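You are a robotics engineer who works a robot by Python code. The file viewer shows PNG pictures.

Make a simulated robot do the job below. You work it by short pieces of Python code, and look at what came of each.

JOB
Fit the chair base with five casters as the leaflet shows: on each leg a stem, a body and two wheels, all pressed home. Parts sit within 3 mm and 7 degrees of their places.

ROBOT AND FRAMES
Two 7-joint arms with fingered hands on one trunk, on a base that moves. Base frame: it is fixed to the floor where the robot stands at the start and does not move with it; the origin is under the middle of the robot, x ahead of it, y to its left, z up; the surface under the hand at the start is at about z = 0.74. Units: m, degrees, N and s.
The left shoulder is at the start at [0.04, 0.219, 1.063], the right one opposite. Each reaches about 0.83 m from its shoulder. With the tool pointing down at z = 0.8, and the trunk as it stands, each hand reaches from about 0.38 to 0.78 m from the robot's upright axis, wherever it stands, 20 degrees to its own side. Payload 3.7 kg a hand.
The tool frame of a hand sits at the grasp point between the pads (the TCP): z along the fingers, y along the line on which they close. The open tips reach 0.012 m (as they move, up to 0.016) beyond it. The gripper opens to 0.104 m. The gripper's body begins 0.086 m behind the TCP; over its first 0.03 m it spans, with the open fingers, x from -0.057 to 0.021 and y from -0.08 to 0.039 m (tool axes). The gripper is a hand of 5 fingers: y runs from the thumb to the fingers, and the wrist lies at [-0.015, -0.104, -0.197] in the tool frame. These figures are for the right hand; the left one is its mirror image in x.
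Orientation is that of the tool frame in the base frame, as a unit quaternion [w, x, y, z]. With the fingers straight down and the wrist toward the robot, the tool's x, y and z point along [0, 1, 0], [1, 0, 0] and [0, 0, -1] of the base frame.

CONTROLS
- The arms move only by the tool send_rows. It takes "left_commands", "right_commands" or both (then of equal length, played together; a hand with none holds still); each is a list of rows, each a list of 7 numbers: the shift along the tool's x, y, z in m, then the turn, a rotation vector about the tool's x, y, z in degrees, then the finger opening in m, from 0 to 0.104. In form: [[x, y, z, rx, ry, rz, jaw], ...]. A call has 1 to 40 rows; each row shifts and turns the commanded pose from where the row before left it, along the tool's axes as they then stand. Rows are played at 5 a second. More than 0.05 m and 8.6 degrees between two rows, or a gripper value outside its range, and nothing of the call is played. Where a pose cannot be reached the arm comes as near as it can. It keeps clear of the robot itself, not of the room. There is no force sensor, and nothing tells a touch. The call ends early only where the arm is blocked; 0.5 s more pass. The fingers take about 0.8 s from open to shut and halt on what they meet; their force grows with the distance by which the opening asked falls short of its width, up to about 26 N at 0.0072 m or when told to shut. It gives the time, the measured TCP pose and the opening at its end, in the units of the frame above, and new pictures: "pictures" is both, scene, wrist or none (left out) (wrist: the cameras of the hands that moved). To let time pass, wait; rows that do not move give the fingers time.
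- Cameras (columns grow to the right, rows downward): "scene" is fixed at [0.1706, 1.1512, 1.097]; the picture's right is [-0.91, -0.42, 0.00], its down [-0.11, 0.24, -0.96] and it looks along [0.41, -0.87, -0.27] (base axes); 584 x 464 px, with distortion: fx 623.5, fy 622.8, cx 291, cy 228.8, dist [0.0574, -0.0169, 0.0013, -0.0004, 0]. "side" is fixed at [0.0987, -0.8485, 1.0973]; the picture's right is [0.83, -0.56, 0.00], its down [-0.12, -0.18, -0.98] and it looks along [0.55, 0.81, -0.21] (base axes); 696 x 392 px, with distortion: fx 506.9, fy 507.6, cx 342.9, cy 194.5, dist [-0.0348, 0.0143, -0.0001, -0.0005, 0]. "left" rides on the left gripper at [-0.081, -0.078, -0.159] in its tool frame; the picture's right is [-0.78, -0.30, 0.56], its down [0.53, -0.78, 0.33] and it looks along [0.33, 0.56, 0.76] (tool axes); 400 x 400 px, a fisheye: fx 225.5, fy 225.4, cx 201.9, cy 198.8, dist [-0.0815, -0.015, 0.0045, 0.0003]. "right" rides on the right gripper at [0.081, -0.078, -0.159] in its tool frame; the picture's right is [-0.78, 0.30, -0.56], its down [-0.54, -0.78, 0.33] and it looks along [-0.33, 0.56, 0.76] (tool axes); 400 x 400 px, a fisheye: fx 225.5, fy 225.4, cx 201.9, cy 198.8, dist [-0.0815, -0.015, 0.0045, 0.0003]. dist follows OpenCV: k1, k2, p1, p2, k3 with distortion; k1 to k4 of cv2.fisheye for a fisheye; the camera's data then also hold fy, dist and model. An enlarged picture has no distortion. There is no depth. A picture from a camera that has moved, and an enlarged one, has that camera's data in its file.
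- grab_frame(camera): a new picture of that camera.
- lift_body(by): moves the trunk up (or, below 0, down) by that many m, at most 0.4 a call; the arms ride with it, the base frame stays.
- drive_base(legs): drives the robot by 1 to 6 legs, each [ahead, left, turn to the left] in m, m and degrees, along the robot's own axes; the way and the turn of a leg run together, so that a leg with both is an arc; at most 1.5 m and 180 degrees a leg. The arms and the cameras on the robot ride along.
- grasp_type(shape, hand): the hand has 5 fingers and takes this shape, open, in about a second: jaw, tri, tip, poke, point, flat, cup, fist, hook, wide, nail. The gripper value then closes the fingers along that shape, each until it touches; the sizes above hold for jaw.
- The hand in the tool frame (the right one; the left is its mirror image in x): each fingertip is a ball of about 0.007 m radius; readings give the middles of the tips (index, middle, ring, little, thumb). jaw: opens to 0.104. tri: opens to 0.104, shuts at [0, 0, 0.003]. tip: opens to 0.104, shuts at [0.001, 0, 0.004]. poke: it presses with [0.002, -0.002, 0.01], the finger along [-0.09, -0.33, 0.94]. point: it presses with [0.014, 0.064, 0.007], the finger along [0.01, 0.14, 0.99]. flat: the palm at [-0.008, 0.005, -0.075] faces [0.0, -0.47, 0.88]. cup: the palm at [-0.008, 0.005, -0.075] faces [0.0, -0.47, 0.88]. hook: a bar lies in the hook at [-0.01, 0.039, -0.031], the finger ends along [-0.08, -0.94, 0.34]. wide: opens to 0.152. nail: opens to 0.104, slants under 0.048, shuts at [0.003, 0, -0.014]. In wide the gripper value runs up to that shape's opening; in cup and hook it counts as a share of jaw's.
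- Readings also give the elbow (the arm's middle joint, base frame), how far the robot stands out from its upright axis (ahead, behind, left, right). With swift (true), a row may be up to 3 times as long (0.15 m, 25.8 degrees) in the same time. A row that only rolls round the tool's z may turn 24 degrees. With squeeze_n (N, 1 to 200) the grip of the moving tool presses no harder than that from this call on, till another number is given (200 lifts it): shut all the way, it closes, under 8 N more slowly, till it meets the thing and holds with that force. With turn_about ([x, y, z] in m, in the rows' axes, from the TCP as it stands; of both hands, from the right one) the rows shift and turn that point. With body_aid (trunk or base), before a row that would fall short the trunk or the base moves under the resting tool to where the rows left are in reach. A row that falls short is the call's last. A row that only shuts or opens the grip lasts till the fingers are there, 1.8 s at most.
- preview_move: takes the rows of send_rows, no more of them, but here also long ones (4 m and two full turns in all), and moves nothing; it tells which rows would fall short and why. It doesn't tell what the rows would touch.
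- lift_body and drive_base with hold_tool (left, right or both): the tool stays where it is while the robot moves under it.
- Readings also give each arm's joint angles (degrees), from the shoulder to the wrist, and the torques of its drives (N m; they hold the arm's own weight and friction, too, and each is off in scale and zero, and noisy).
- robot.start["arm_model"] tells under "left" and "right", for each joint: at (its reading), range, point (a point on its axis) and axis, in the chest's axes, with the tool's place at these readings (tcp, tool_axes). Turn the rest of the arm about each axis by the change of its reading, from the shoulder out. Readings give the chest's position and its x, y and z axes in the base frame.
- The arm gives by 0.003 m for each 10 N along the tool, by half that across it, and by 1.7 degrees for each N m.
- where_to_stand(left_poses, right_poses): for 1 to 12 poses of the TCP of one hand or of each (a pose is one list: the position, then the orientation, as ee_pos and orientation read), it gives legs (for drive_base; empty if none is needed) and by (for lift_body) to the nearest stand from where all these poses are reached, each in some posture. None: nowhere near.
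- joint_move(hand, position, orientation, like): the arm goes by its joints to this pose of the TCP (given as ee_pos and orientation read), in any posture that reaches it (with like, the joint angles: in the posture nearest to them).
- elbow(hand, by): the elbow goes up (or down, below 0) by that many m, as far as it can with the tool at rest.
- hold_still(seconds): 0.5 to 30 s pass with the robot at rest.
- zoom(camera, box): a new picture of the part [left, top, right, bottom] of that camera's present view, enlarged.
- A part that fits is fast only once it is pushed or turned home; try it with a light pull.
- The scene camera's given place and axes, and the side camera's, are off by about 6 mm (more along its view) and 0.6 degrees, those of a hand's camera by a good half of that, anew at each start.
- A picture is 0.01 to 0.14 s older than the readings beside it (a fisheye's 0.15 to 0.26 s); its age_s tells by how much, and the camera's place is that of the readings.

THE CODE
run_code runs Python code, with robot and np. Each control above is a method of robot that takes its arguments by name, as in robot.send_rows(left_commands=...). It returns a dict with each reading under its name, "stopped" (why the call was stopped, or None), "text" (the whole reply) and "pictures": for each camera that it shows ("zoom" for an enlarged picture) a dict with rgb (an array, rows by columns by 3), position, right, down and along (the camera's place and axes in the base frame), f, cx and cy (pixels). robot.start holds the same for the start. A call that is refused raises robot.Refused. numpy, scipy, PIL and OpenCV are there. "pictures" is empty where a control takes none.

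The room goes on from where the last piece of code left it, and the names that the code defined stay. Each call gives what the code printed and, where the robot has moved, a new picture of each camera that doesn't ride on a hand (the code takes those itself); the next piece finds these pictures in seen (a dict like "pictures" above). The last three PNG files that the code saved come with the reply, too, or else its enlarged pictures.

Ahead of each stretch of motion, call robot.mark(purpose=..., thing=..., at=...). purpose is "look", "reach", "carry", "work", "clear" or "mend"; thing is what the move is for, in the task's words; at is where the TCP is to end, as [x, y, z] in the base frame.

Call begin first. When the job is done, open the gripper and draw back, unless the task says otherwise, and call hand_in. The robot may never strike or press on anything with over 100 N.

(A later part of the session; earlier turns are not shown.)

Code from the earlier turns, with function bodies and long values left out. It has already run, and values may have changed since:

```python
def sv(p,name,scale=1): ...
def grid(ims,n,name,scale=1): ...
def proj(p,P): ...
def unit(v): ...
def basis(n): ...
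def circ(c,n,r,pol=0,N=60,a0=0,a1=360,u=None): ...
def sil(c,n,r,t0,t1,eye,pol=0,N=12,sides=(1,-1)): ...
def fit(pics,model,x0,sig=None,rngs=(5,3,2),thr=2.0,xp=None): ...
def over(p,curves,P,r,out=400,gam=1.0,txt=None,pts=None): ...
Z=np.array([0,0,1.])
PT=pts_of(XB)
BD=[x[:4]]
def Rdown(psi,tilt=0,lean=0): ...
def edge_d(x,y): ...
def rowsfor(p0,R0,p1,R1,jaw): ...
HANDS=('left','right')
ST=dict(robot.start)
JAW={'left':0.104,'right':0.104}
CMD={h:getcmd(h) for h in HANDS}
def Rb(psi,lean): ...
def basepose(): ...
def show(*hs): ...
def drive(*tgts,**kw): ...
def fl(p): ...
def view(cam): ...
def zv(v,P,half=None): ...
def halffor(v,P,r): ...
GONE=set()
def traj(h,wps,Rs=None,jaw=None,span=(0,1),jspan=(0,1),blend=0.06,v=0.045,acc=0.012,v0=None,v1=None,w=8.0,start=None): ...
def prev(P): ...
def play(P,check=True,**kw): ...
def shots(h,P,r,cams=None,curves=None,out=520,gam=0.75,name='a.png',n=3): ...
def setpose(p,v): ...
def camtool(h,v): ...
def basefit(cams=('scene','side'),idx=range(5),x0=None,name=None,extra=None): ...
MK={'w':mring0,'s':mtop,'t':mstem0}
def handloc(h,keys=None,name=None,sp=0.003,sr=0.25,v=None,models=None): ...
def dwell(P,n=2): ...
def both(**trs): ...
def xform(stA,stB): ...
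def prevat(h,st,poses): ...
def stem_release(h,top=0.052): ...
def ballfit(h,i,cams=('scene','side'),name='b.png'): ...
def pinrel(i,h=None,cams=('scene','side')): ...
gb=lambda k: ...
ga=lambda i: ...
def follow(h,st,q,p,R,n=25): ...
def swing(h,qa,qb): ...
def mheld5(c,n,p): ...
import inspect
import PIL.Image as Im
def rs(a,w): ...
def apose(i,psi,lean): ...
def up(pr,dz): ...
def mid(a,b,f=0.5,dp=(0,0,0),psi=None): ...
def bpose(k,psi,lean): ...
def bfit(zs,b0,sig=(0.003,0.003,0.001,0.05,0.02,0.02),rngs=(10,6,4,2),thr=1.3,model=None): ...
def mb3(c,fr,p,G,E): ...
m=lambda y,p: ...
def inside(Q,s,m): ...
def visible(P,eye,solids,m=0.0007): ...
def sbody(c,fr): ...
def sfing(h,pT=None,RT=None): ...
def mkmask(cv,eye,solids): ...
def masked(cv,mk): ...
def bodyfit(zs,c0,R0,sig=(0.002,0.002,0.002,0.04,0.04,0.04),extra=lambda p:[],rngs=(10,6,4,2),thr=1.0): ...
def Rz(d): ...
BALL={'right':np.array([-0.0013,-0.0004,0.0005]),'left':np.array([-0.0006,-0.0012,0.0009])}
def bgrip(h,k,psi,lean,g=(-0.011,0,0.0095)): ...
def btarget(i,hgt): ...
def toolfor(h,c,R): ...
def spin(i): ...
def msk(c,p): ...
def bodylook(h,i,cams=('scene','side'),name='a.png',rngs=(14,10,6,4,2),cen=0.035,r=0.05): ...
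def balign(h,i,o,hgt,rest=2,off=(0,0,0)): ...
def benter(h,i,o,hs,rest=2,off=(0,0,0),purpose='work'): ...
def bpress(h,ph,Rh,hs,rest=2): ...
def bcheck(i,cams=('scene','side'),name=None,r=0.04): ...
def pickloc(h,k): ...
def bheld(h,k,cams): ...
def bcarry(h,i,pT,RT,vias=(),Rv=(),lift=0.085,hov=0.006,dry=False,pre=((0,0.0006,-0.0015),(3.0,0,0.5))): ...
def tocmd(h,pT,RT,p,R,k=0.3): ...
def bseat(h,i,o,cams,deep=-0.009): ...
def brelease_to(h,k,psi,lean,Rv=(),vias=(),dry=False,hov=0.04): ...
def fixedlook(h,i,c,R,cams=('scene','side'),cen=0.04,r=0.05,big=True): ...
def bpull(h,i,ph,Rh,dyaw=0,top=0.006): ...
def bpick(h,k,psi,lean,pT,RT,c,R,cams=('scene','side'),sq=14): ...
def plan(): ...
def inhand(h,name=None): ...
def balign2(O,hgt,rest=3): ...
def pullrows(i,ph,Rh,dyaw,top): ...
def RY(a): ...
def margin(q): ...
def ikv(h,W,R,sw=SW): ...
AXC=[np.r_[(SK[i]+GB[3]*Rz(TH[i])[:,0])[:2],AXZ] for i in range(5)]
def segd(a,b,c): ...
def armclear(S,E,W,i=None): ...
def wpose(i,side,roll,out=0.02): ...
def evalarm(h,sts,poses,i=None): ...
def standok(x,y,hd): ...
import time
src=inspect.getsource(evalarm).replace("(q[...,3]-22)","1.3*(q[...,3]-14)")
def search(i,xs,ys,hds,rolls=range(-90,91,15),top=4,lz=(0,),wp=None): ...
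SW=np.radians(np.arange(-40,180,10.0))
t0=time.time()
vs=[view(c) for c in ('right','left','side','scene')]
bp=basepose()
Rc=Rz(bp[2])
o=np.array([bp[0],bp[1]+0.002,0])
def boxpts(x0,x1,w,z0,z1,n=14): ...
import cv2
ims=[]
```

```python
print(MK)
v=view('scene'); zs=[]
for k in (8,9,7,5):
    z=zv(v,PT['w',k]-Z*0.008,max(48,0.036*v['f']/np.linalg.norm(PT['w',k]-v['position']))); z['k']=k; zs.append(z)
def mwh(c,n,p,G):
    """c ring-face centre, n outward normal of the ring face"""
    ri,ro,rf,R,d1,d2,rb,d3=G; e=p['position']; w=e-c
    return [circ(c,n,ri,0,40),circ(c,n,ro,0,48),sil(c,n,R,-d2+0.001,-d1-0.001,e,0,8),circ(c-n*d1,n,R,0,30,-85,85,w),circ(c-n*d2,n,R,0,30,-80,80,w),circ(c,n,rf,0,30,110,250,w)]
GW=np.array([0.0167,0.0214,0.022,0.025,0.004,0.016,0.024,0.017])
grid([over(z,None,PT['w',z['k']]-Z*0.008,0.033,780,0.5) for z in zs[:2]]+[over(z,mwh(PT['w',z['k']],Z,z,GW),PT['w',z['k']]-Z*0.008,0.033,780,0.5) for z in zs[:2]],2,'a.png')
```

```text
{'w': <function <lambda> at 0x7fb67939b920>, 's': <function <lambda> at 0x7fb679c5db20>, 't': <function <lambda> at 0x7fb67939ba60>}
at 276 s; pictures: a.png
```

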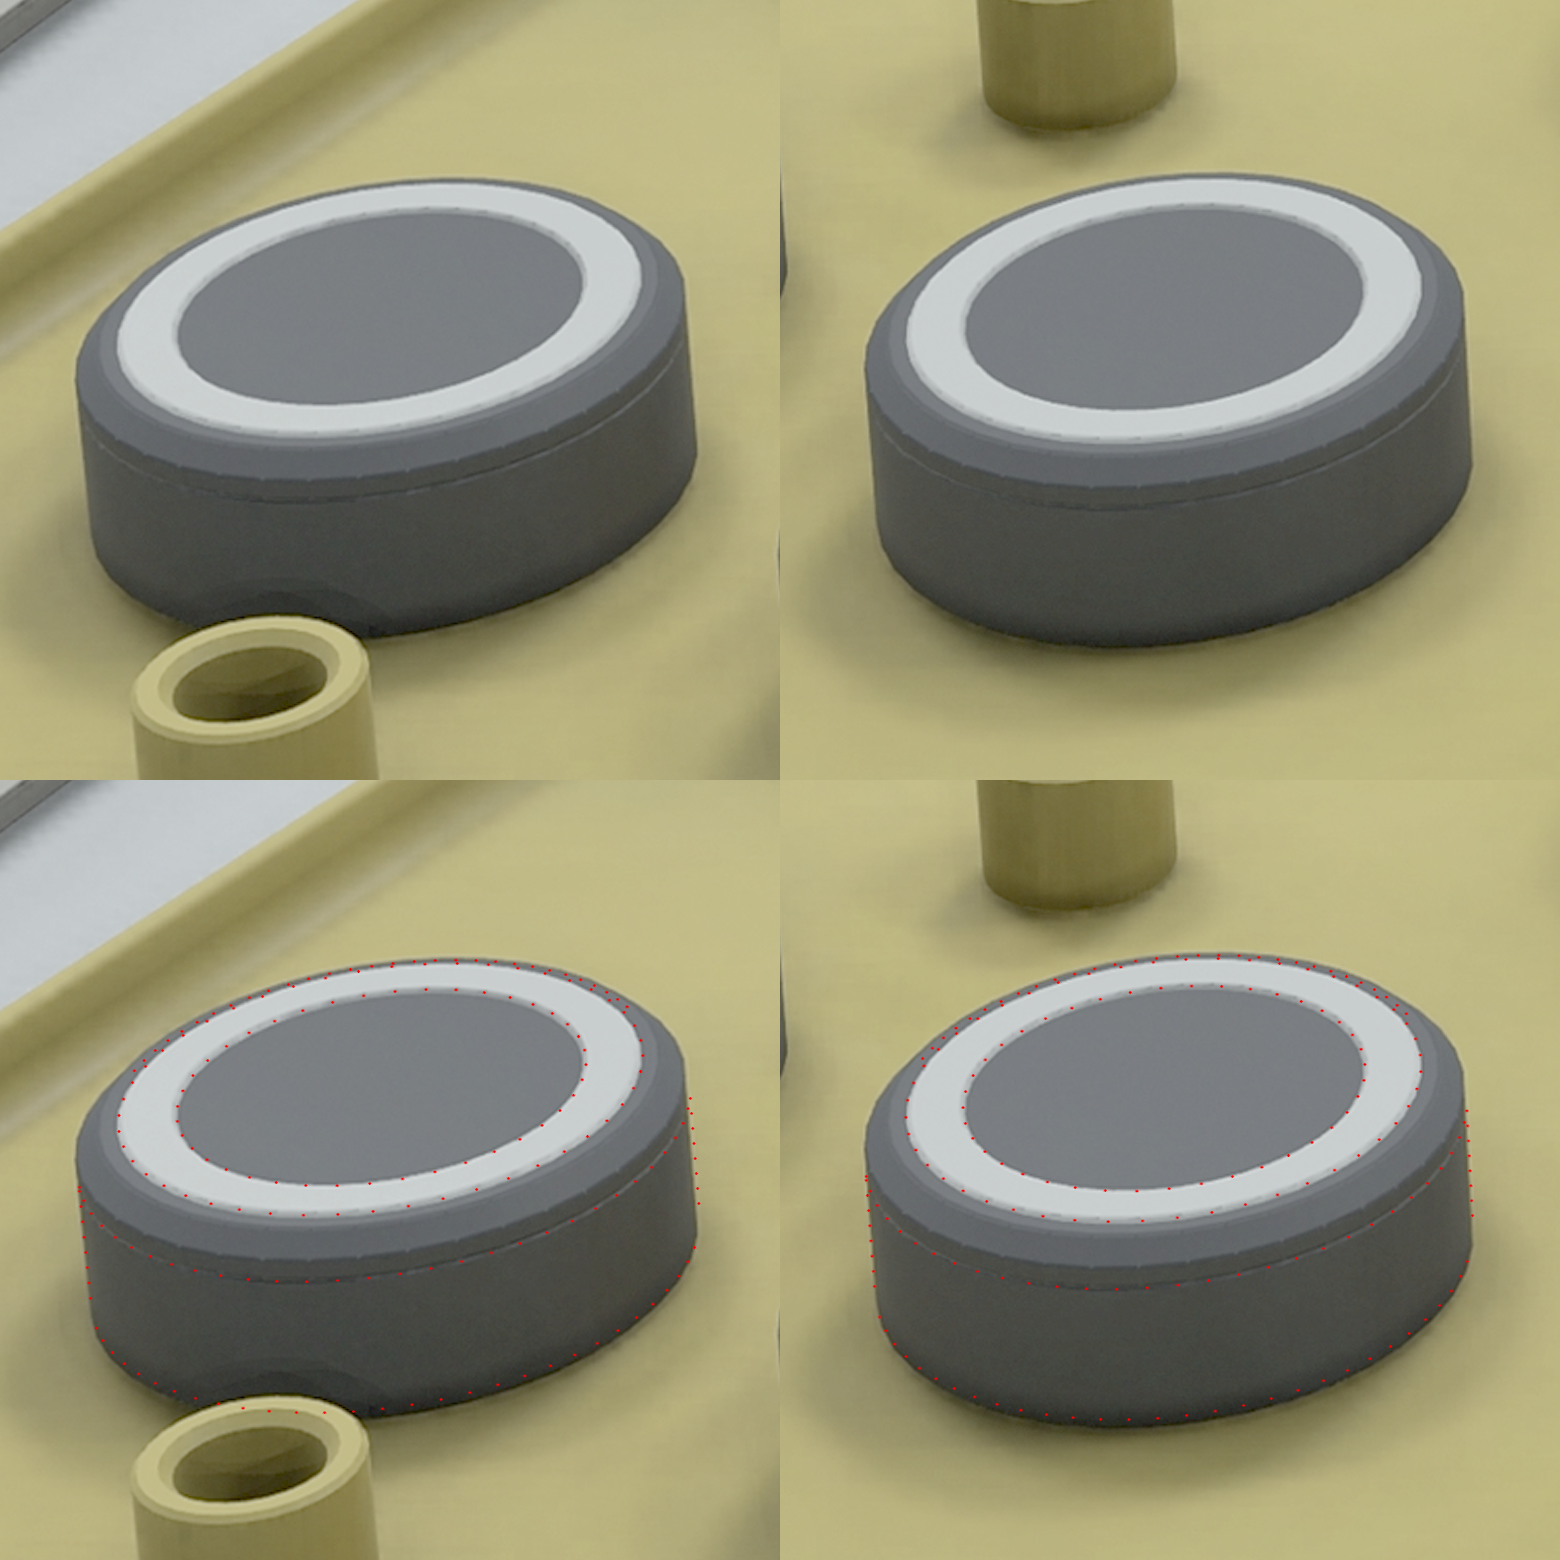

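```python
def mwheel(c,n,p,G=None):
    ri,ro,R,d0,T=GW if G is None else G; e=p['position']; w=e-c
    if w@n>0: return [circ(c,n,ri,1,48),circ(c,n,ro,-1,60),sil(c,n,R,-T+0.001,-d0-0.001,e,0,8),circ(c-n*T,n,R,0,36,-84,84,w),circ(c-n*d0,n,R,0,10,92,125,w),circ(c-n*d0,n,R,0,10,235,268,w),circ(c-n*d0,n,R,0,30,-80,80,w)]
    return [circ(c-n*T,n,R,0,72),sil(c,n,R,-T+0.001,-d0-0.001,e,0,8),circ(c-n*d0,n,R,0,36,-84,84,w)]
GW=np.array([0.0167,0.0214,0.0248,0.0022,0.0166])
x,info=fit(zs,lambda x,p:mwheel(PT['w',p['k']]+np.r_[x[5+2*[8,9,7,5].index(p['k']):][:2],0],Z,p,x[:5]),np.r_[GW,np.zeros(8)],[0.001]*5+[0.0005]*8); print((x*1000).round(2),info['n'],info['tot'],info['med']); GW=x[:5].copy()
def standok(x,y,hd):
    if edge_d(x,y)<0.10: return False
    if np.hypot(x-0.43,y+0.69)<0.37 or np.hypot(x-0.255,y-0.78)<0.37: return False
    return all(np.hypot(x-a[0],y-a[1])>0.18 for a in AXC)
src=src.replace("abs(X-[0,0,-0.05])-[0.11,0.135,0.2]","abs(X-[0,0,-0.04])-[0.1,0.125,0.125]"); exec(src)
rl=range(-60,61,15)
S2=search(2,[0.19,0.21,0.228],np.arange(-0.3,-0.14,0.03),range(-5,16,5),rolls=rl,top=5)
S1=search(1,[0.17,0.195,0.22],np.arange(-0.3,0.3,0.05),range(20,81,10),rolls=rl,top=6)
S3=search(3,[0.18,0.2,0.225],np.arange(-0.36,-0.1,0.04),range(-70,-19,10),rolls=rl,top=6)
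```

```text
[16.52 21.39 24.84  1.92 16.8  -0.06  0.27 -0.14  0.16 -0.15  0.26 -0.12  0.16] 818 840 0.2401006094232198
C left side 1 [ 0.23 -0.24  5.    0.  ] 48.0 L {0: 5, 15: 35, 30: 48, 45: 37, 60: 3} R {-60: 2, -45: 41, -30: 47, -15: 41, 0: 19}
C left side 1 [ 0.23 -0.21  5.    0.  ] 45.4 L {0: 12, 15: 38, 30: 45, 45: 40, 60: 3} R {-60: 2, -45: 39, -30: 51, -15: 42, 0: 21}
C left side 1 [ 0.23 -0.21  0.    0.  ] 42.2 L {0: 33, 15: 50, 30: 54, 45: 43, 60: 12} R {-45: 36, -30: 42, -15: 27}
C left side 1 [ 0.21 -0.18  5.    0.  ] 40.0 L {15: 21, 30: 38, 45: 39} R {-45: 27, -30: 43, -15: 27}
C left side 1 [ 0.21 -0.21  5.    0.  ] 39.5 L {15: 21, 30: 39, 45: 37} R {-45: 36, -30: 43, -15: 28}
B left side 1 [ 0.22 -0.2  50.    0.  ] 35.7 L {-60: 43, -45: 44, -30: 44, -15: 39, 0: 35, 15: 32, 30: 31, 45: 31, 60: 28} R {-60: 2, -45: 35, -30: 35, -15: 32, 0: 22, 15: 7}
B left side 1 [ 0.22 -0.25 60.    0.  ] 34.7 L {-60: 29, -45: 31, -30: 33, -15: 34, 0: 34, 15: 29, 30: 30, 45: 29, 60: 27} R {-60: 4, -45: 26, -30: 37, -15: 35, 0: 24, 15: 11}
B left side 1 [ 0.22 -0.25 50.    0.  ] 34.1 L {-60: 44, -45: 46, -30: 47, -15: 45, 0: 40, 15: 37, 30: 35, 45: 33, 60: 31} R {-60: 5, -45: 33, -30: 34, -15: 25}
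B left side 1 [ 0.22 -0.2  60.    0.  ] 32.5 L {-60: 29, -45: 31, -30: 32, -15: 32, 0: 32, 15: 29, 30: 28, 45: 27, 60: 25} R {-60: 6, -45: 27, -30: 37, -15: 36, 0: 28, 15: 18, 30: 5}
B left side 1 [ 0.2 -0.3 60.   0. ] 31.8 L {-60: 17, -45: 23, -30: 27, -15: 29, 0: 31, 15: 31, 30: 27, 45: 28, 60: 27} R {-60: 11, -45: 32, -30: 24}
B left side 1 [ 0.22 -0.2  40.    0.  ] 31.6 L {-60: 46, -45: 40, -30: 35, -15: 31, 0: 27, 15: 24, 30: 23, 45: 24, 60: 26} R {-60: 11, -45: 31, -30: 29, -15: 15}
D left side 1 [  0.22  -0.2  -50.     0.  ] 37.7 L {-15: 11, 0: 24, 15: 36, 30: 37, 45: 26, 60: 4} R {-60: 30, -45: 32, -30: 33, -15: 33, 0: 37, 15: 37, 30: 36, 45: 35, 60: 33}
D left side 1 [  0.22  -0.24 -50.     0.  ] 35.2 L {-30: 1, -15: 16, 0: 26, 15: 36, 30: 37, 45: 26, 60: 5} R {-60: 26, -45: 29, -30: 31, -15: 30, 0: 34, 15: 35, 30: 34, 45: 34, 60: 32}
D left side 1 [  0.22  -0.24 -40.     0.  ] 34.8 L {0: 19, 15: 30, 30: 34, 45: 34, 60: 3} R {-60: 28, -45: 30, -30: 30, -15: 31, 0: 34, 15: 38, 30: 43, 45: 47, 60: 46}
D left side 1 [  0.22  -0.2  -40.     0.  ] 34.2 L {15: 24, 30: 34, 45: 33, 60: 6} R {-60: 30, -45: 32, -30: 32, -15: 34, 0: 37, 15: 42, 30: 48, 45: 49, 60: 48}
D left side 1 [  0.2  -0.2 -50.    0. ] 33.7 L {0: 16, 15: 29, 30: 34, 45: 34, 60: 5} R {-60: 27, -45: 28, -30: 30, -15: 28, 0: 33, 15: 33, 30: 32, 45: 30, 60: 27}
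D left side 1 [  0.2   -0.16 -50.     0.  ] 33.3 L {15: 16, 30: 32, 45: 33, 60: 7} R {-60: 31, -45: 32, -30: 30, -15: 36, 0: 35, 15: 34, 30: 32, 45: 30, 60: 26}
at 276 s; pictures: none, as the robot has not moved
```

```python
def wclear(k,psi,gone=()):
    c=PT['w',k][:2]; y=Rz(psi)[:2,0]; x=Rz(psi)[:2,1]; cl=1
    for X,Y,r in [(0.009,0.038,0.009),(-0.009,0.038,0.009),(0,-0.038,0.009),(0.009,0.046,0.0095),(-0.009,0.046,0.0095),(0,-0.044,0.0105)]:
        P=c+X*x+Y*y
        for j in range(10):
            if j!=k and j not in gone and ('w',j) not in GONE: cl=min(cl,np.linalg.norm(P-PT['w',j][:2])-0.025-r)
        for j in range(5):
            cl=min(cl,np.linalg.norm(P-PT['t',j][:2])-0.008-r)
            cl=min(cl,np.linalg.norm(P-BD[j][:2])-0.009-r,np.linalg.norm(P-BD[j][:2]+[0,0.0205])-0.005-r)
    return cl
for k in range(10): print(k,[(ps,int(1000*wclear(k,ps))) for ps in range(-45,76,15)])
def wgrip(h,k,psi): R=Rdown(psi); return PT['w',k]-Z*0.0058-R@(BALL[h]+[0,0.0006,0]),R
def chain(h,sp,k,psi,sm,i,side,roll,first=()):
    fp=xform(basepose(),sp); fm=xform(basepose(),sm); g=wgrip(h,k,psi)
    L=list(first)+[fp(*up(g,0.12)),fp(*g),fp(*up(g,0.12)),fm(*up(wpose(i,side,roll,0.06),0.05)),fm(*wpose(i,side,roll,0.045)),fm(*wpose(i,side,roll,0.01))]
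    t=prevat(h,basepose(),L); return 'ok' if t==['every row is in reach'] else t[0][:150]
MC=(0.215,-0.21,3)
for sp in [(0.08,0.16,25),(0.06,0.25,15),(0.05,0.36,0)]:
    for dpsi in (-20,0,20):
        print(sp,dpsi,'R',chain('right',sp,1,sp[2]+dpsi,MC,2,-1,-30,[up(CMD['right'],0.06),((CMD['right'][0]+[-0.05,0.03,0.06]),Rdown(-80))]),'| L',chain('left',sp,6,sp[2]-dpsi,MC,2,1,30,[up(CMD['left'],0.06)]))
```

```text
0 [(-45, -2), (-30, 5), (-15, 2), (0, -5), (15, -7), (30, -1), (45, 7), (60, 19), (75, 18)]
1 [(-45, 16), (-30, 4), (-15, -5), (0, -9), (15, -8), (30, -7), (45, 0), (60, 6), (75, 4)]
2 [(-45, 0), (-30, 5), (-15, 15), (0, 12), (15, 15), (30, 14), (45, 7), (60, 7), (75, 14)]
3 [(-45, 9), (-30, 7), (-15, 7), (0, 9), (15, 10), (30, 4), (45, 6), (60, 4), (75, 11)]
4 [(-45, 1), (-30, -7), (-15, -11), (0, -8), (15, 0), (30, 11), (45, 5), (60, -3), (75, -16)]
5 [(-45, 21), (-30, 29), (-15, 23), (0, 11), (15, 0), (30, -9), (45, -9), (60, 1), (75, 10)]
6 [(-45, -6), (-30, -13), (-15, -11), (0, -13), (15, -7), (30, -3), (45, 5), (60, 14), (75, 9)]
7 [(-45, 10), (-30, -1), (-15, -11), (0, -10), (15, -8), (30, -1), (45, 9), (60, 14), (75, 13)]
8 [(-45, -2), (-30, 4), (-15, -3), (0, -7), (15, -3), (30, 5), (45, 4), (60, -2), (75, -1)]
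9 [(-45, 7), (-30, -2), (-15, -8), (0, -6), (15, -8), (30, -2), (45, 3), (60, 2), (75, 9)]
(0.08, 0.16, 25) -20 R ok | L ok
(0.08, 0.16, 25) 0 R ok | L ok
(0.08, 0.16, 25) 20 R ok | L ok
(0.06, 0.25, 15) -20 R ok | L ok
(0.06, 0.25, 15) 0 R ok | L ok
(0.06, 0.25, 15) 20 R ok | L ok
(0.05, 0.36, 0) -20 R ok | L ok
(0.05, 0.36, 0) 0 R ok | L ok
(0.05, 0.36, 0) 20 R ok | L ok
at 276 s; pictures: scene, side
```

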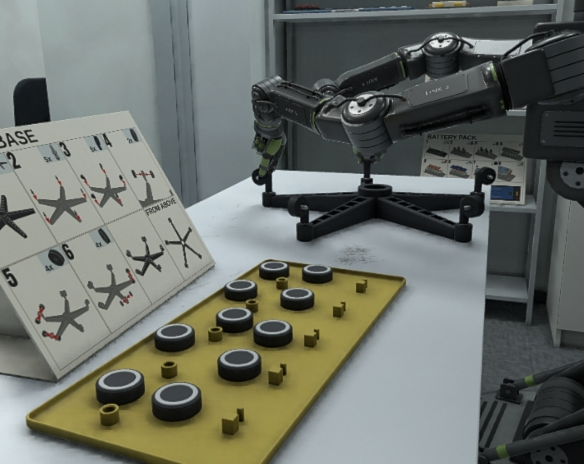

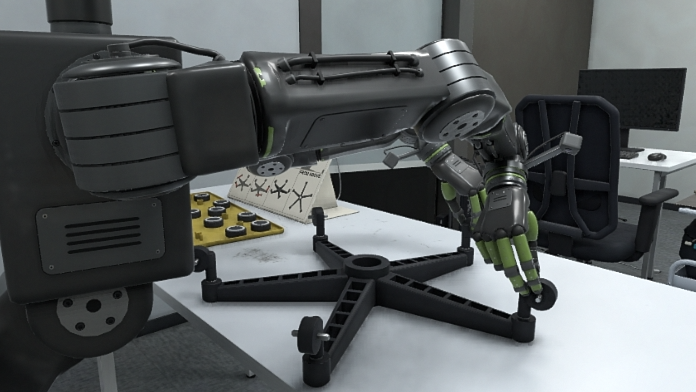

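```python
def prev2(LL):
    cmd={}
    for h,L in LL.items():
        p0,R0=CMD[h]; rows=[]
        for p,R in L: rows.append(rowsfor(p0,R0,p,R,0.06)); p0,R0=p,R
        cmd[h+'_commands']=rows
    t=robot.preview_move(**cmd)['text']; t=[l[:210] for l in t.split('\n') if 'fingertips' not in l]; return 'ok' if t==['every row is in reach'] else t
def chain2(sp,picks,sm,i,sides,rolls,first):
    fp=xform(basepose(),sp); fm=xform(basepose(),sm); LL={}
    for h in HANDS:
        g=wgrip(h,*picks[h]); s,r=sides[h],rolls[h]
        LL[h]=list(first[h])+[fp(*up(g,0.12)),fp(*g),fp(*up(g,0.12)),fm(*up(wpose(i,s,r,0.06),0.05)),fm(*wpose(i,s,r,0.045)),fm(*wpose(i,s,r,0.015))]
    return prev2(LL)
first={'right':[up(CMD['right'],0.06),((CMD['right'][0]+[-0.05,0.05,0.06]),Rdown(-70))],'left':[up(CMD['left'],0.06),(CMD['left'][0]+[-0.1,0.03,0.06],Rdown(-30))]}
for sp in [(0.14,0.08,35),(0.14,0.03,42),(0.16,-0.02,48),(0.12,0.12,30)]:
    for pr_,pl_ in ((50,55),(58,58)):
        print(sp,pr_,pl_,int(1000*wclear(0,pr_)),int(1000*wclear(6,pl_)),chain2(sp,{'right':(0,pr_),'left':(6,pl_)},MC,2,{'left':1,'right':-1},{'left':28,'right':-28},first))
```

```text
(0.14, 0.08, 35) 50 55 11 12 ok
(0.14, 0.08, 35) 58 58 17 15 ok
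(0.14, 0.03, 42) 50 55 11 12 ok
(0.14, 0.03, 42) 58 58 17 15 ok
(0.16, -0.02, 48) 50 55 11 12 ok
(0.16, -0.02, 48) 58 58 17 15 ok
(0.12, 0.12, 30) 50 55 11 12 ok
(0.12, 0.12, 30) 58 58 17 15 ok
at 276 s; pictures: scene, side
```

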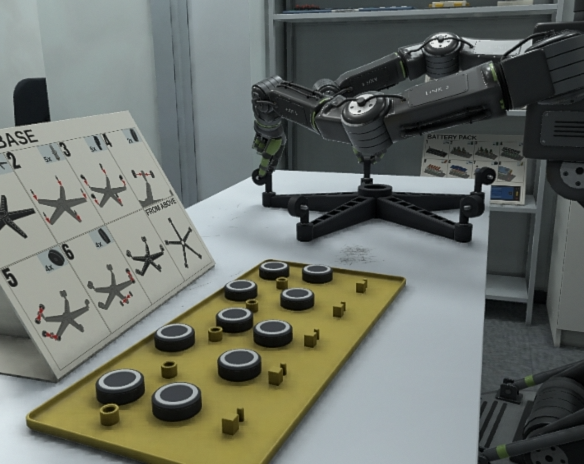

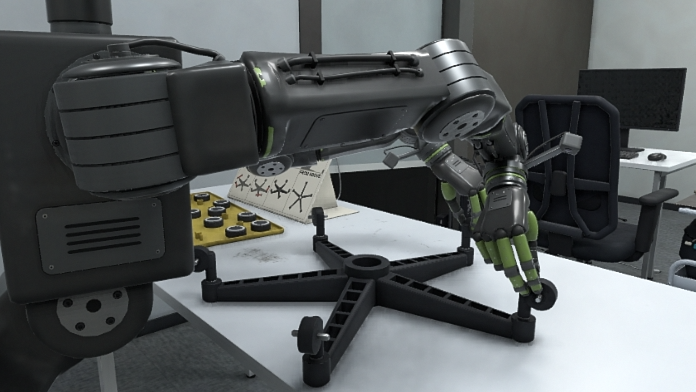

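```python
SP=(0.145,0.02,43); PK={'right':(0,55),'left':(6,57)}; fp=xform(basepose(),SP)
A={h:[(CMD[h][0]-Z*0.001,CMD[h][1],0.022),(CMD[h][0],CMD[h][1],0.036)] for h in HANDS}
robot.mark(purpose='clear',thing='body',at=fl(CMD['left'][0]+Z*0.05)); play(A)
tg={h:fp(*up(wgrip(h,*PK[h]),0.118)) for h in HANDS}
tr=traj('right',[CMD['right'][0]+Z*0.055,tg['right'][0]],[Rb(-75,8),tg['right'][1]],0.064,span=(0.2,1),jspan=(0.3,0.9),blend=0.03)
tl=traj('left',[CMD['left'][0]+Z*0.055,tg['left'][0]],tg['left'][1],0.064,span=(0.15,1),jspan=(0.3,0.9),blend=0.03)
P=both(left=(0,tl),right=(0,tr)); print(len(P['left']),prev(P),tg['left'][0],tg['right'][0])
robot.mark(purpose='reach',thing='wheel',at=fl(wgrip('right',*PK['right'])[0])); play(P); show()
b=basefit(); ims=[]
for i in range(5): ims+=bcheck(i)
grid(ims,5,'a.png')
```

```text
NOTE ["left joints allow a turn about the tool's z of: [20.0, -130.0]", "right joints allow a turn about the tool's z of: [140.0, -190.0]"]
23 ['every row is in reach'] [ 0.7543 -0.1552  0.8782] [ 0.6651 -0.3781  0.8778]
NOTE ["left joints allow a turn about the tool's z of: [130.0, -90.0]", "right joints allow a turn about the tool's z of: [320.0, -30.0]"]
left p [ 0.7548 -0.1552  0.8789] p-cmd mm [ 0.5 -0.   0.7] rot [ 0.   -0.    0.02] gap 0.0626 q [65.9, 18.6, -52.4, 90.2, 28.6, -101.1, 59.6] elb [0.5063, 0.0662, 0.9533]
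right p [ 0.6661 -0.3784  0.8769] p-cmd mm [ 1.  -0.3 -0.9] rot [0.08 0.09 0.23] gap 0.0631 q [118.0, 37.7, -123.8, 110.5, -111.6, 49.9, -108.8] elb [0.403, -0.6318, 1.1782]
t 283.4 base [ 0.1626 -0.2124 -4.5253] [0.1617, -0.2111, -4.8] chest z 1.0658 out [0.656, 0.396, 0.38, 0.475]
base moved mm/deg [-0.04 -0.06] -0.007 n 592 760 0.39
body A mouth-socket [0.06 0.35 2.88] rot [ 0.41  0.83 -0.98] 303 337 0.3
body B mouth-socket [ 0.27 -0.01  2.81] rot [ 0.83  0.33 -1.51] 352 363 0.26
body C mouth-socket [0.14 0.21 2.87] rot [-0.7  -0.79  0.23] 253 351 0.35
body D mouth-socket [ 0.27 -0.26  2.76] rot [-0.65  0.16  2.62] 273 389 0.35
body E mouth-socket [-0.08 -0.21  2.75] rot [-0.63  0.23  1.05] 317 330 0.34
at 283 s; pictures: scene, side, a.png
```

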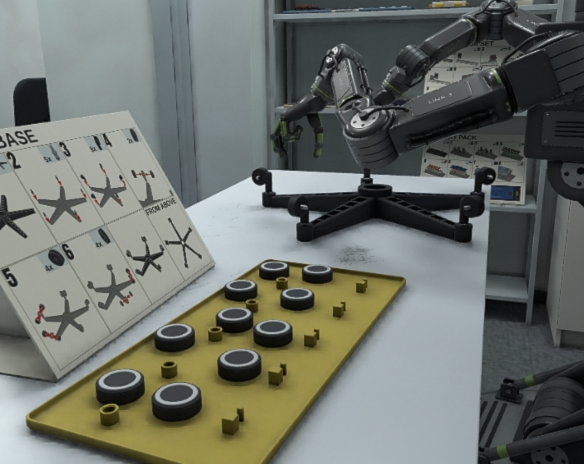

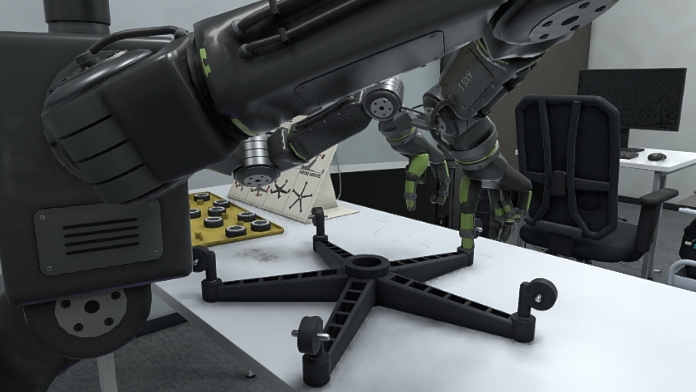

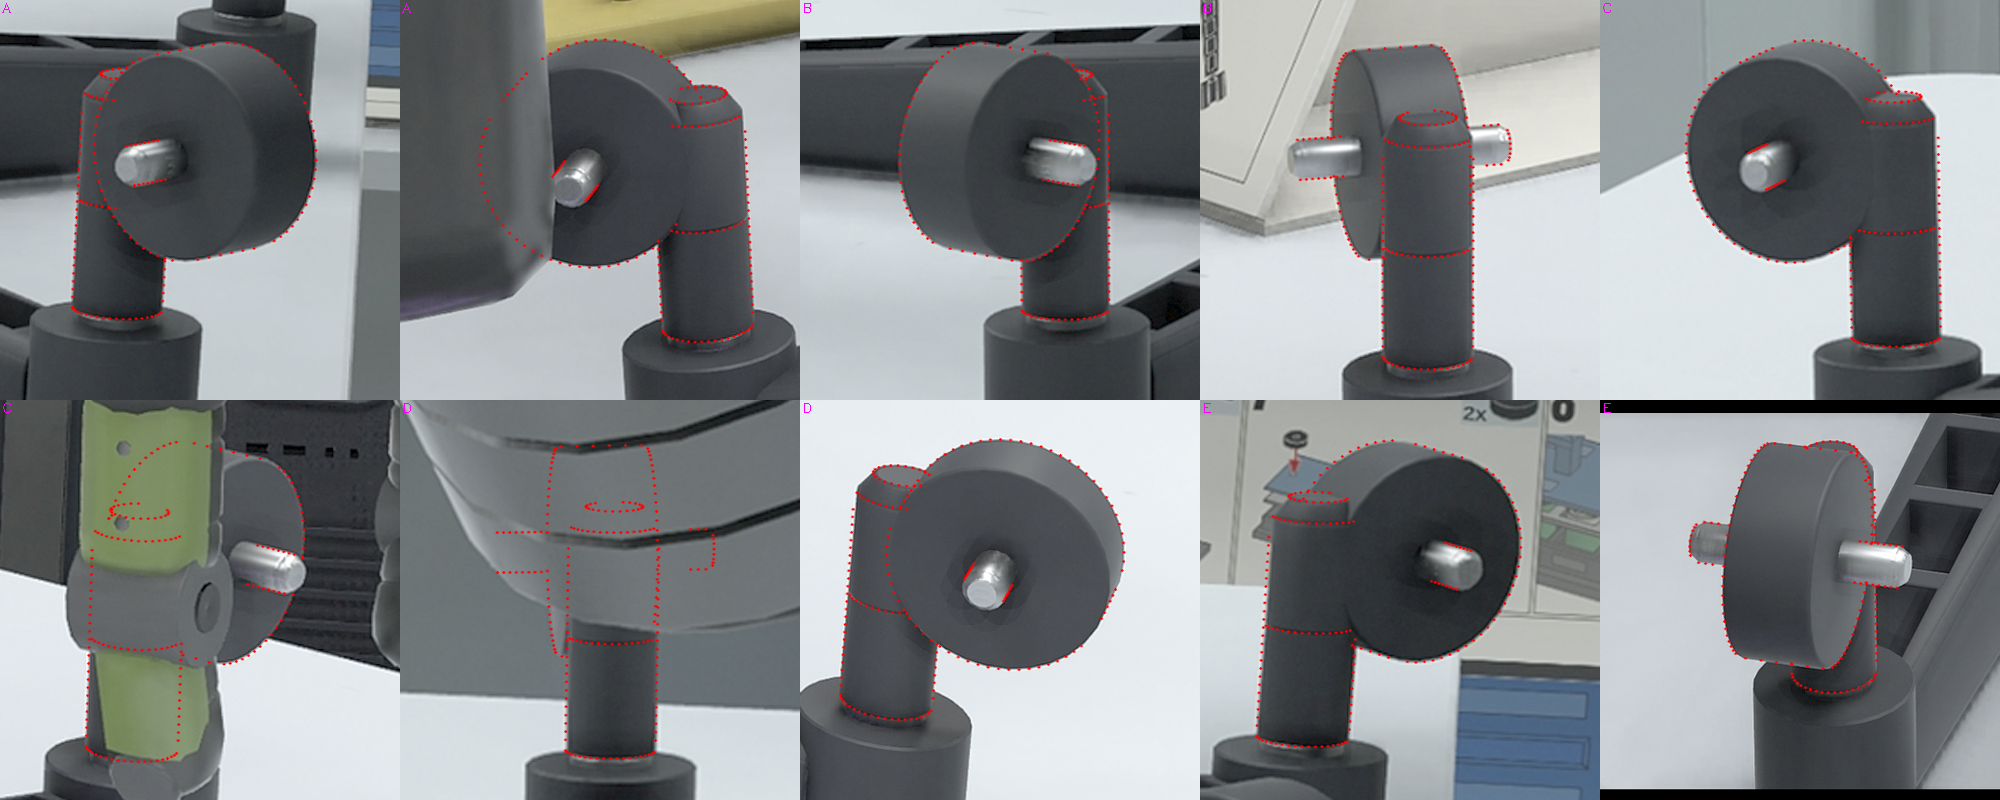

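```python
drive(SP); show()
LOC={}
for h in HANDS:
    vl,pT,RT=handloc(h); LOC[h]=(pT,RT); print(h,'off from plan',((pT-wgrip(h,*PK[h])[0])*1000).round(1)); sv(vl,h+'.png',1.5)
```

```text
left p [0.5046 0.4922 0.8795] p-cmd mm [-0.6 -1.5  1.3] rot [-0.03  0.05 -0.08] gap 0.0626 q [65.8, 18.6, -52.4, 90.3, 28.6, -101.2, 59.6] elb [0.1718, 0.4622, 0.9525]
right p [0.608  0.2782 0.8764] p-cmd mm [-0.5 -0.1 -0.6] rot [-0.08  0.18 -0.12] gap 0.0631 q [117.9, 37.6, -123.8, 110.5, -111.6, 49.9, -108.6] elb [0.6159, -0.0838, 1.1805]
t 286.3 base [ 0.1441  0.0187 42.8036] [0.1423, 0.0204, 42.9] chest z 1.0653 out [0.656, 0.396, 0.381, 0.475]
loc left [-0.6 -0.9 -0.6] [0.   0.02 0.05] rms 0.02 7
left off from plan [  4.1  -0.4 119.5]
loc right [ 0.9 -2.8  1.6] [-0.02  0.05 -0.08] rms 0.03 10
right off from plan [  2.4   1.1 117.4]
at 286 s; pictures: scene, side, left.png, right.png
```

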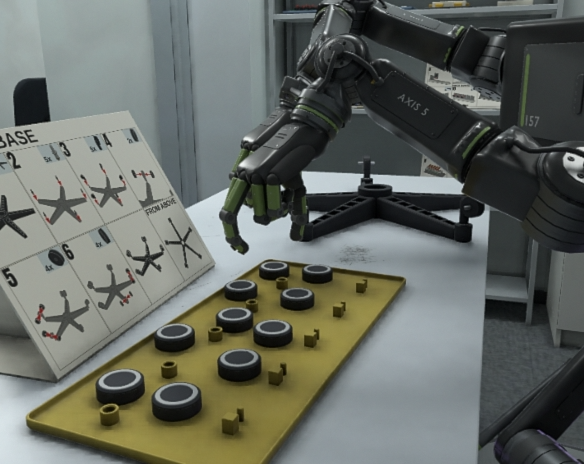

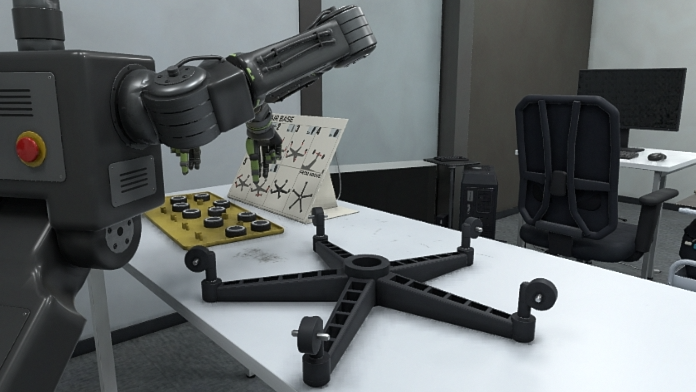

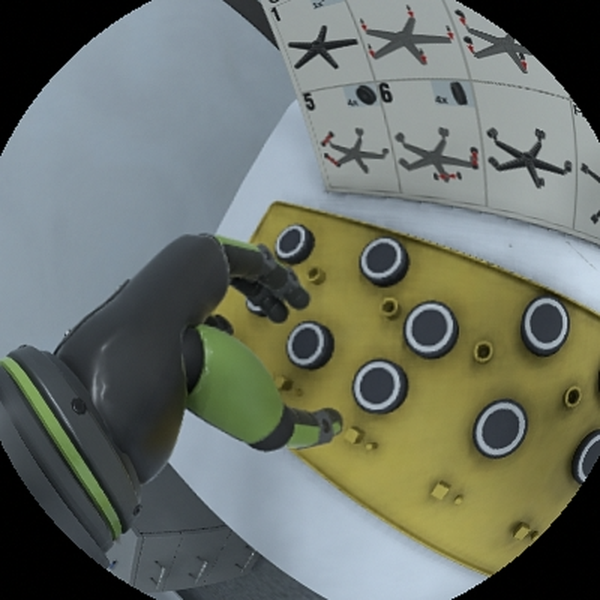

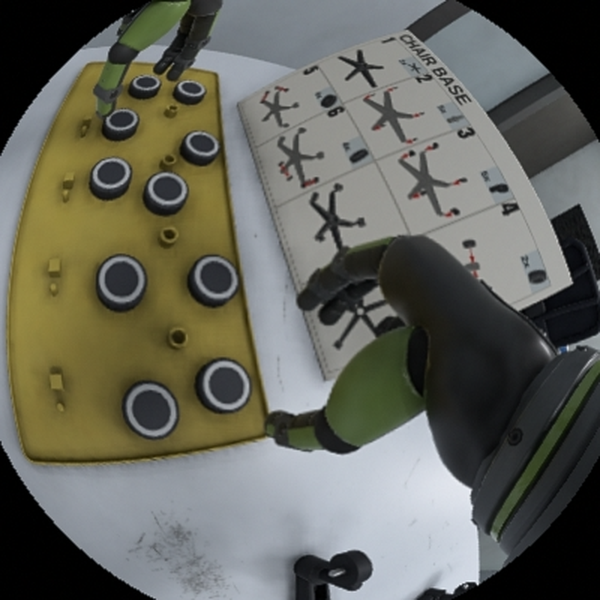

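```python
vl,pT,RT=handloc('right'); c=PT['w',0]
z=zv(vl,c,halffor(vl,c,0.075)); setpose(z,vl); y=Rz(55)[:,0]; x=Rz(55)[:,1]
cv=[circ(c*[1,1,0]+[0,0,0.7535]+X*x+Y*y,Z,0.008,0,24) for X,Y in ((0.0085,0.039),(-0.0085,0.039),(0,-0.039))]
cv+=[(np.array([[xx,yy,0.7535] for yy in np.arange(0.22,0.34,0.002)]),)*3+(0,) for xx in (0.64,0.65,0.66)]
cv+=[(np.array([[xx,yy,0.7535] for xx in np.arange(0.54,0.66,0.002)]),)*3+(0,) for yy in (0.22,0.23,0.24)]
grid([over(z,cv,c,0.07,800,0.7)],1,'a.png')
```

```text
loc right [ 0.9 -2.8  1.6] [-0.02  0.05 -0.08] rms 0.03 10
at 286 s; pictures: a.png
```

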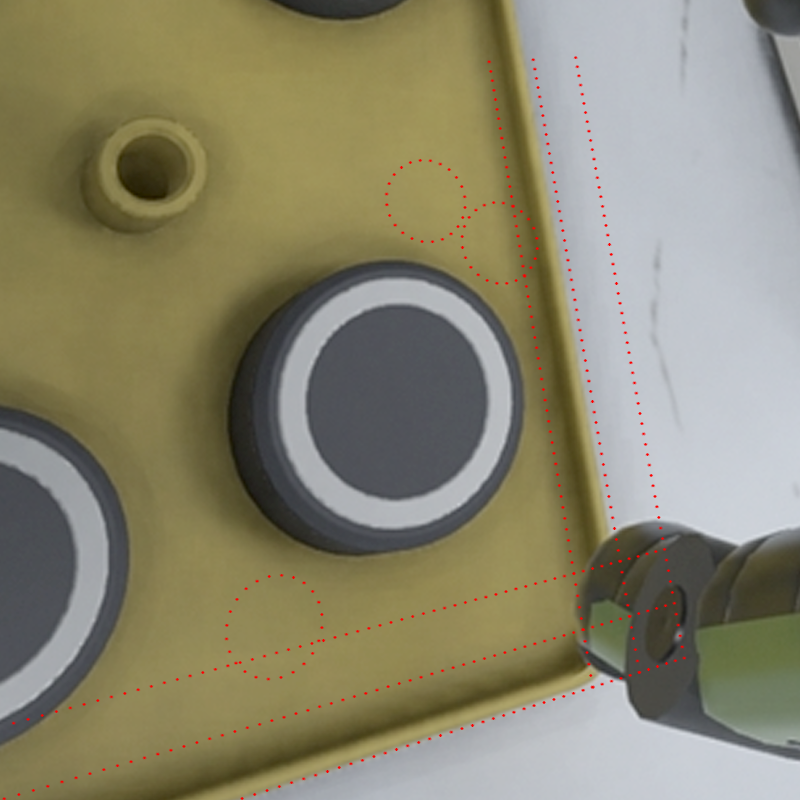

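```python
PK['right']=(0,62)
def wdown(jaw=0.062):
    T={}
    for h in HANDS:
        pg,Rg=tocmd(h,*LOC[h],*wgrip(h,*PK[h])); T[h]=(0,traj(h,[pg+Z*0.06,pg+Z*0.0005],Rg,jaw,span=(0,0.5),blend=0.03,acc=0.008,v1=0.002))
    robot.mark(purpose='reach',thing='wheel',at=fl(pg)); play(dwell(both(**T),2)); show()
def wlook(name='a.png'):
    ims=[]
    for h in HANDS:
        vl,pT,RT=handloc(h); LOC[h]=(pT,RT); print(h,'off from plan',((pT-wgrip(h,*PK[h])[0])*1000).round(1),'tool frame',((RT.T@(PT['w',PK[h][0]]-pT))*1000).round(1),ST[h+'_fingertips'])
        ims+=shots(h,PT['w',PK[h][0]],0.052,name=None,gam=0.6)[1]
    grid(ims,3,name)
wdown(); wlook()
```

```text
NOTE ["left joints allow a turn about the tool's z of: [120.0, -90.0]", "right joints allow a turn about the tool's z of: [320.0, -20.0]"]
left p [0.5016 0.4949 0.7615] p-cmd mm [0.9 1.8 1.4] rot [-0.12  0.09 -0.04] gap 0.0615 q [53.8, 20.0, -56.5, 87.4, 20.5, -88.1, 62.6] elb [0.1442, 0.4469, 0.8974]
right p [0.6065 0.2771 0.7579] p-cmd mm [ 0.8  0.1 -1.8] rot [ 0.03  0.06 -0.25] gap 0.0619 q [98.9, 37.9, -123.2, 106.2, -131.9, 42.4, -106.3] elb [0.6313, -0.0726, 1.1006]
t 288.9 base [ 0.1441  0.0189 42.7994] [0.1423, 0.0204, 42.9] chest z 1.0675 out [0.653, 0.395, 0.388, 0.477]
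loc left [-0.7  0.2 -0.6] [ 0.03  0.   -0.02] rms 0.02 6
left off from plan [-0.3  1.1  2.2] tool frame [-1.5 -1.4 -2.7] [[-0.0097, 0.0387, 0.0043], [0.0093, 0.0377, 0.0046], [0.0254, -0.0066, -0.055], [0.0358, -0.0083, -0.0618], [-0.0001, -0.0393, 0.0025]]
loc right [-0.6 -1.4 -0.3] [-0.06 -0.01  0.01] rms 0.02 8
right off from plan [-1.   0.4 -1.2] tool frame [-2.4  0.3 -6.5] [[0.0087, 0.0379, 0.004], [-0.0092, 0.0386, 0.0037], [-0.0256, -0.0073, -0.0544], [-0.036, -0.0081, -0.0627], [0.0002, -0.0393, 0.003]]
at 289 s; pictures: scene, side, a.png
```

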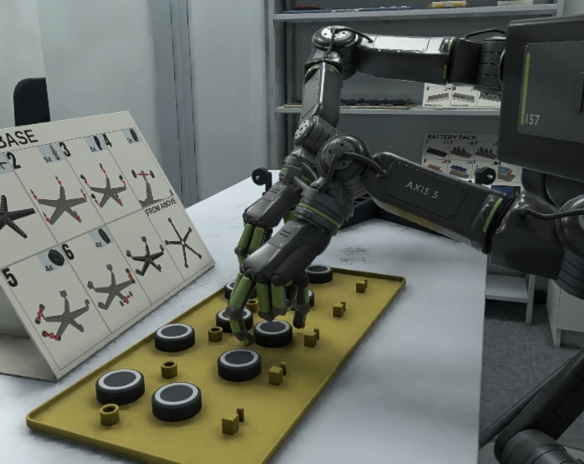

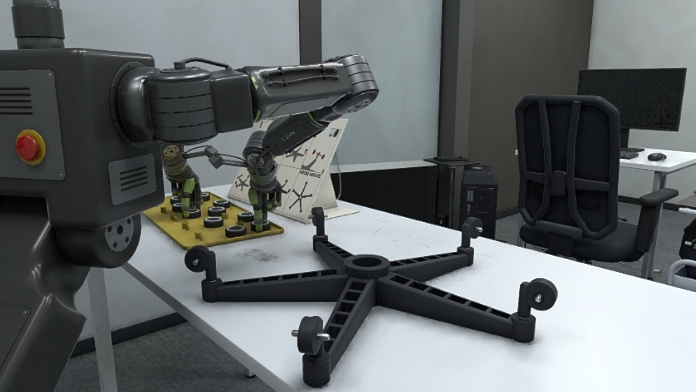

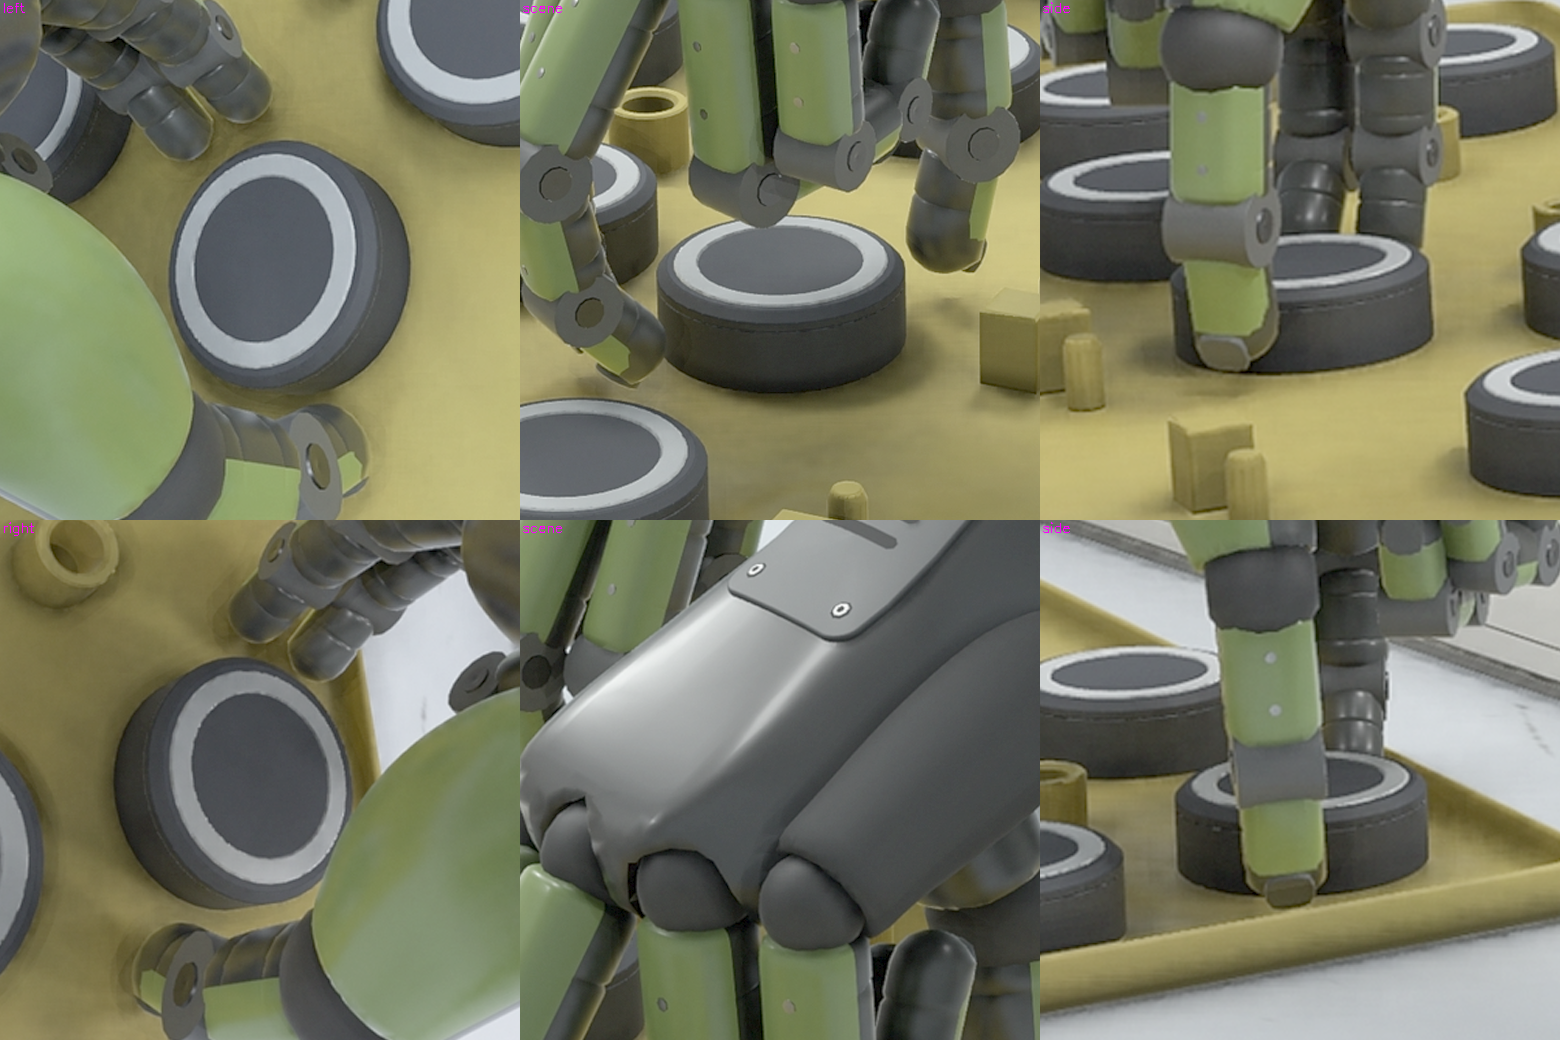

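```python
pl,Rl=CMD['left']; play({'left':[(pl+[0.0002,-0.0008,-0.0027],Rl,JAW['left'])]})
play({h:[(*CMD[h],0.0)]*3 for h in HANDS},check=False,squeeze_n=14); show()
def swheel(c,n): return [('cyl',c,n,GW[2],-GW[4],-GW[3]),('cyl',c,n,GW[2]-0.0019,-GW[4],0)]
def sthumb(h,pT,RT):
    s=1 if h=='right' else -1
    return [('cap',pT+RT@np.array([0,-0.045,-0.06]),pT+RT@np.array([0,-0.04,-0.11]),0.021)]
def nrm(n0,a,b): u,v=basis(n0); return unit(n0+a*u+b*v)
def wheelfit(zs,c0,n0,extra=lambda p:[],sig=(0.002,0.002,0.002,0.08,0.08),rngs=(12,8,4,2),thr=1.5):
    pose=lambda x:(c0+x[:3],nrm(n0,x[3],x[4])); full=lambda x,p:mwheel(*pose(x),p); x=np.zeros(5)
    for rr in (rngs[:2],rngs[2:]):
        for p in zs: p['mk']=mkmask(full(x,p),p['position'],swheel(*pose(x))+extra(p))
        m=lambda x,p: masked(full(x,p),p['mk'])
        x,info=fit(zs,m,x,sig,rngs=rr,thr=thr,xp=np.zeros(5))
    return (*pose(x),info,lambda p:m(x,p))
HW={}
def winhand(h,c0=None,n0=None,rngs=(16,10,5,3,2)):
    v=view(h); pT,RT=camtool(h,v); c0,n0=HW[h] if c0 is None else (c0,n0); c=pT+RT@c0; n=RT@n0
    z=zv(v,c,halffor(v,c,0.04)); c,n,info,cv=wheelfit([z],c,n,lambda p:sfing(h,pT,RT)+sthumb(h,pT,RT),rngs=rngs)
    HW[h]=(RT.T@(c-pT),RT.T@n); print(h,'wheel in hand',(HW[h][0]*1000).round(2),'normal',HW[h][1].round(3),info['n'],info['tot'],round(info['med'],2),'sd',(info['sd']*[1000,1000,1000,57,57]).round(2),np.array(ST[h+'_fingertips'])[[0,1,4]].tolist())
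    return over(z,cv(z),c-n*0.008,0.04,520,0.6,txt=h)
for h in HANDS: GONE.add(('w',PK[h][0]))
grid([winhand(h,np.array([-0.001,0,-0.006]),-Z) for h in HANDS],2,'a.png')
```

```text
NOTE ["left joints allow a turn about the tool's z of: [120.0, -90.0]"]
NOTE ["left joints allow a turn about the tool's z of: [120.0, -90.0]", "right joints allow a turn about the tool's z of: [320.0, -20.0]"]
left p [0.5021 0.4926 0.7593] p-cmd mm [1.2 0.3 1.9] rot [-0.12  0.09 -0.04] gap 0.0432 q [53.4, 20.0, -56.6, 87.5, 20.2, -87.9, 62.9] elb [0.1445, 0.4425, 0.8951]
right p [0.6064 0.2771 0.7578] p-cmd mm [ 0.7  0.1 -1.9] rot [ 0.06  0.17 -0.25] gap 0.0412 q [98.8, 37.9, -123.2, 106.2, -131.9, 42.4, -106.3] elb [0.6313, -0.0726, 1.1006]
t 291.1 base [ 0.1441  0.0189 42.7994] [0.1423, 0.0204, 42.9] chest z 1.0675 out [0.646, 0.395, 0.388, 0.477]
left wheel in hand [-1.01 -0.53 -6.03] normal [-0.011 -0.002 -1.   ] 160 160 0.2 sd [0.04 0.14 0.23 0.25 0.22] [[-0.0088, 0.0279, 0.0044], [0.0086, 0.028, 0.003], [0.0, -0.0296, 0.0027]]
right wheel in hand [-2.3  -0.63 -6.93] normal [-0.002 -0.001 -1.   ] 138 150 0.2 sd [0.2  0.09 0.33 0.2  0.31] [[0.0092, 0.0274, 0.0042], [-0.0089, 0.0279, 0.0039], [0.0001, -0.0301, 0.0036]]
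at 291 s; pictures: scene, side, a.png
```

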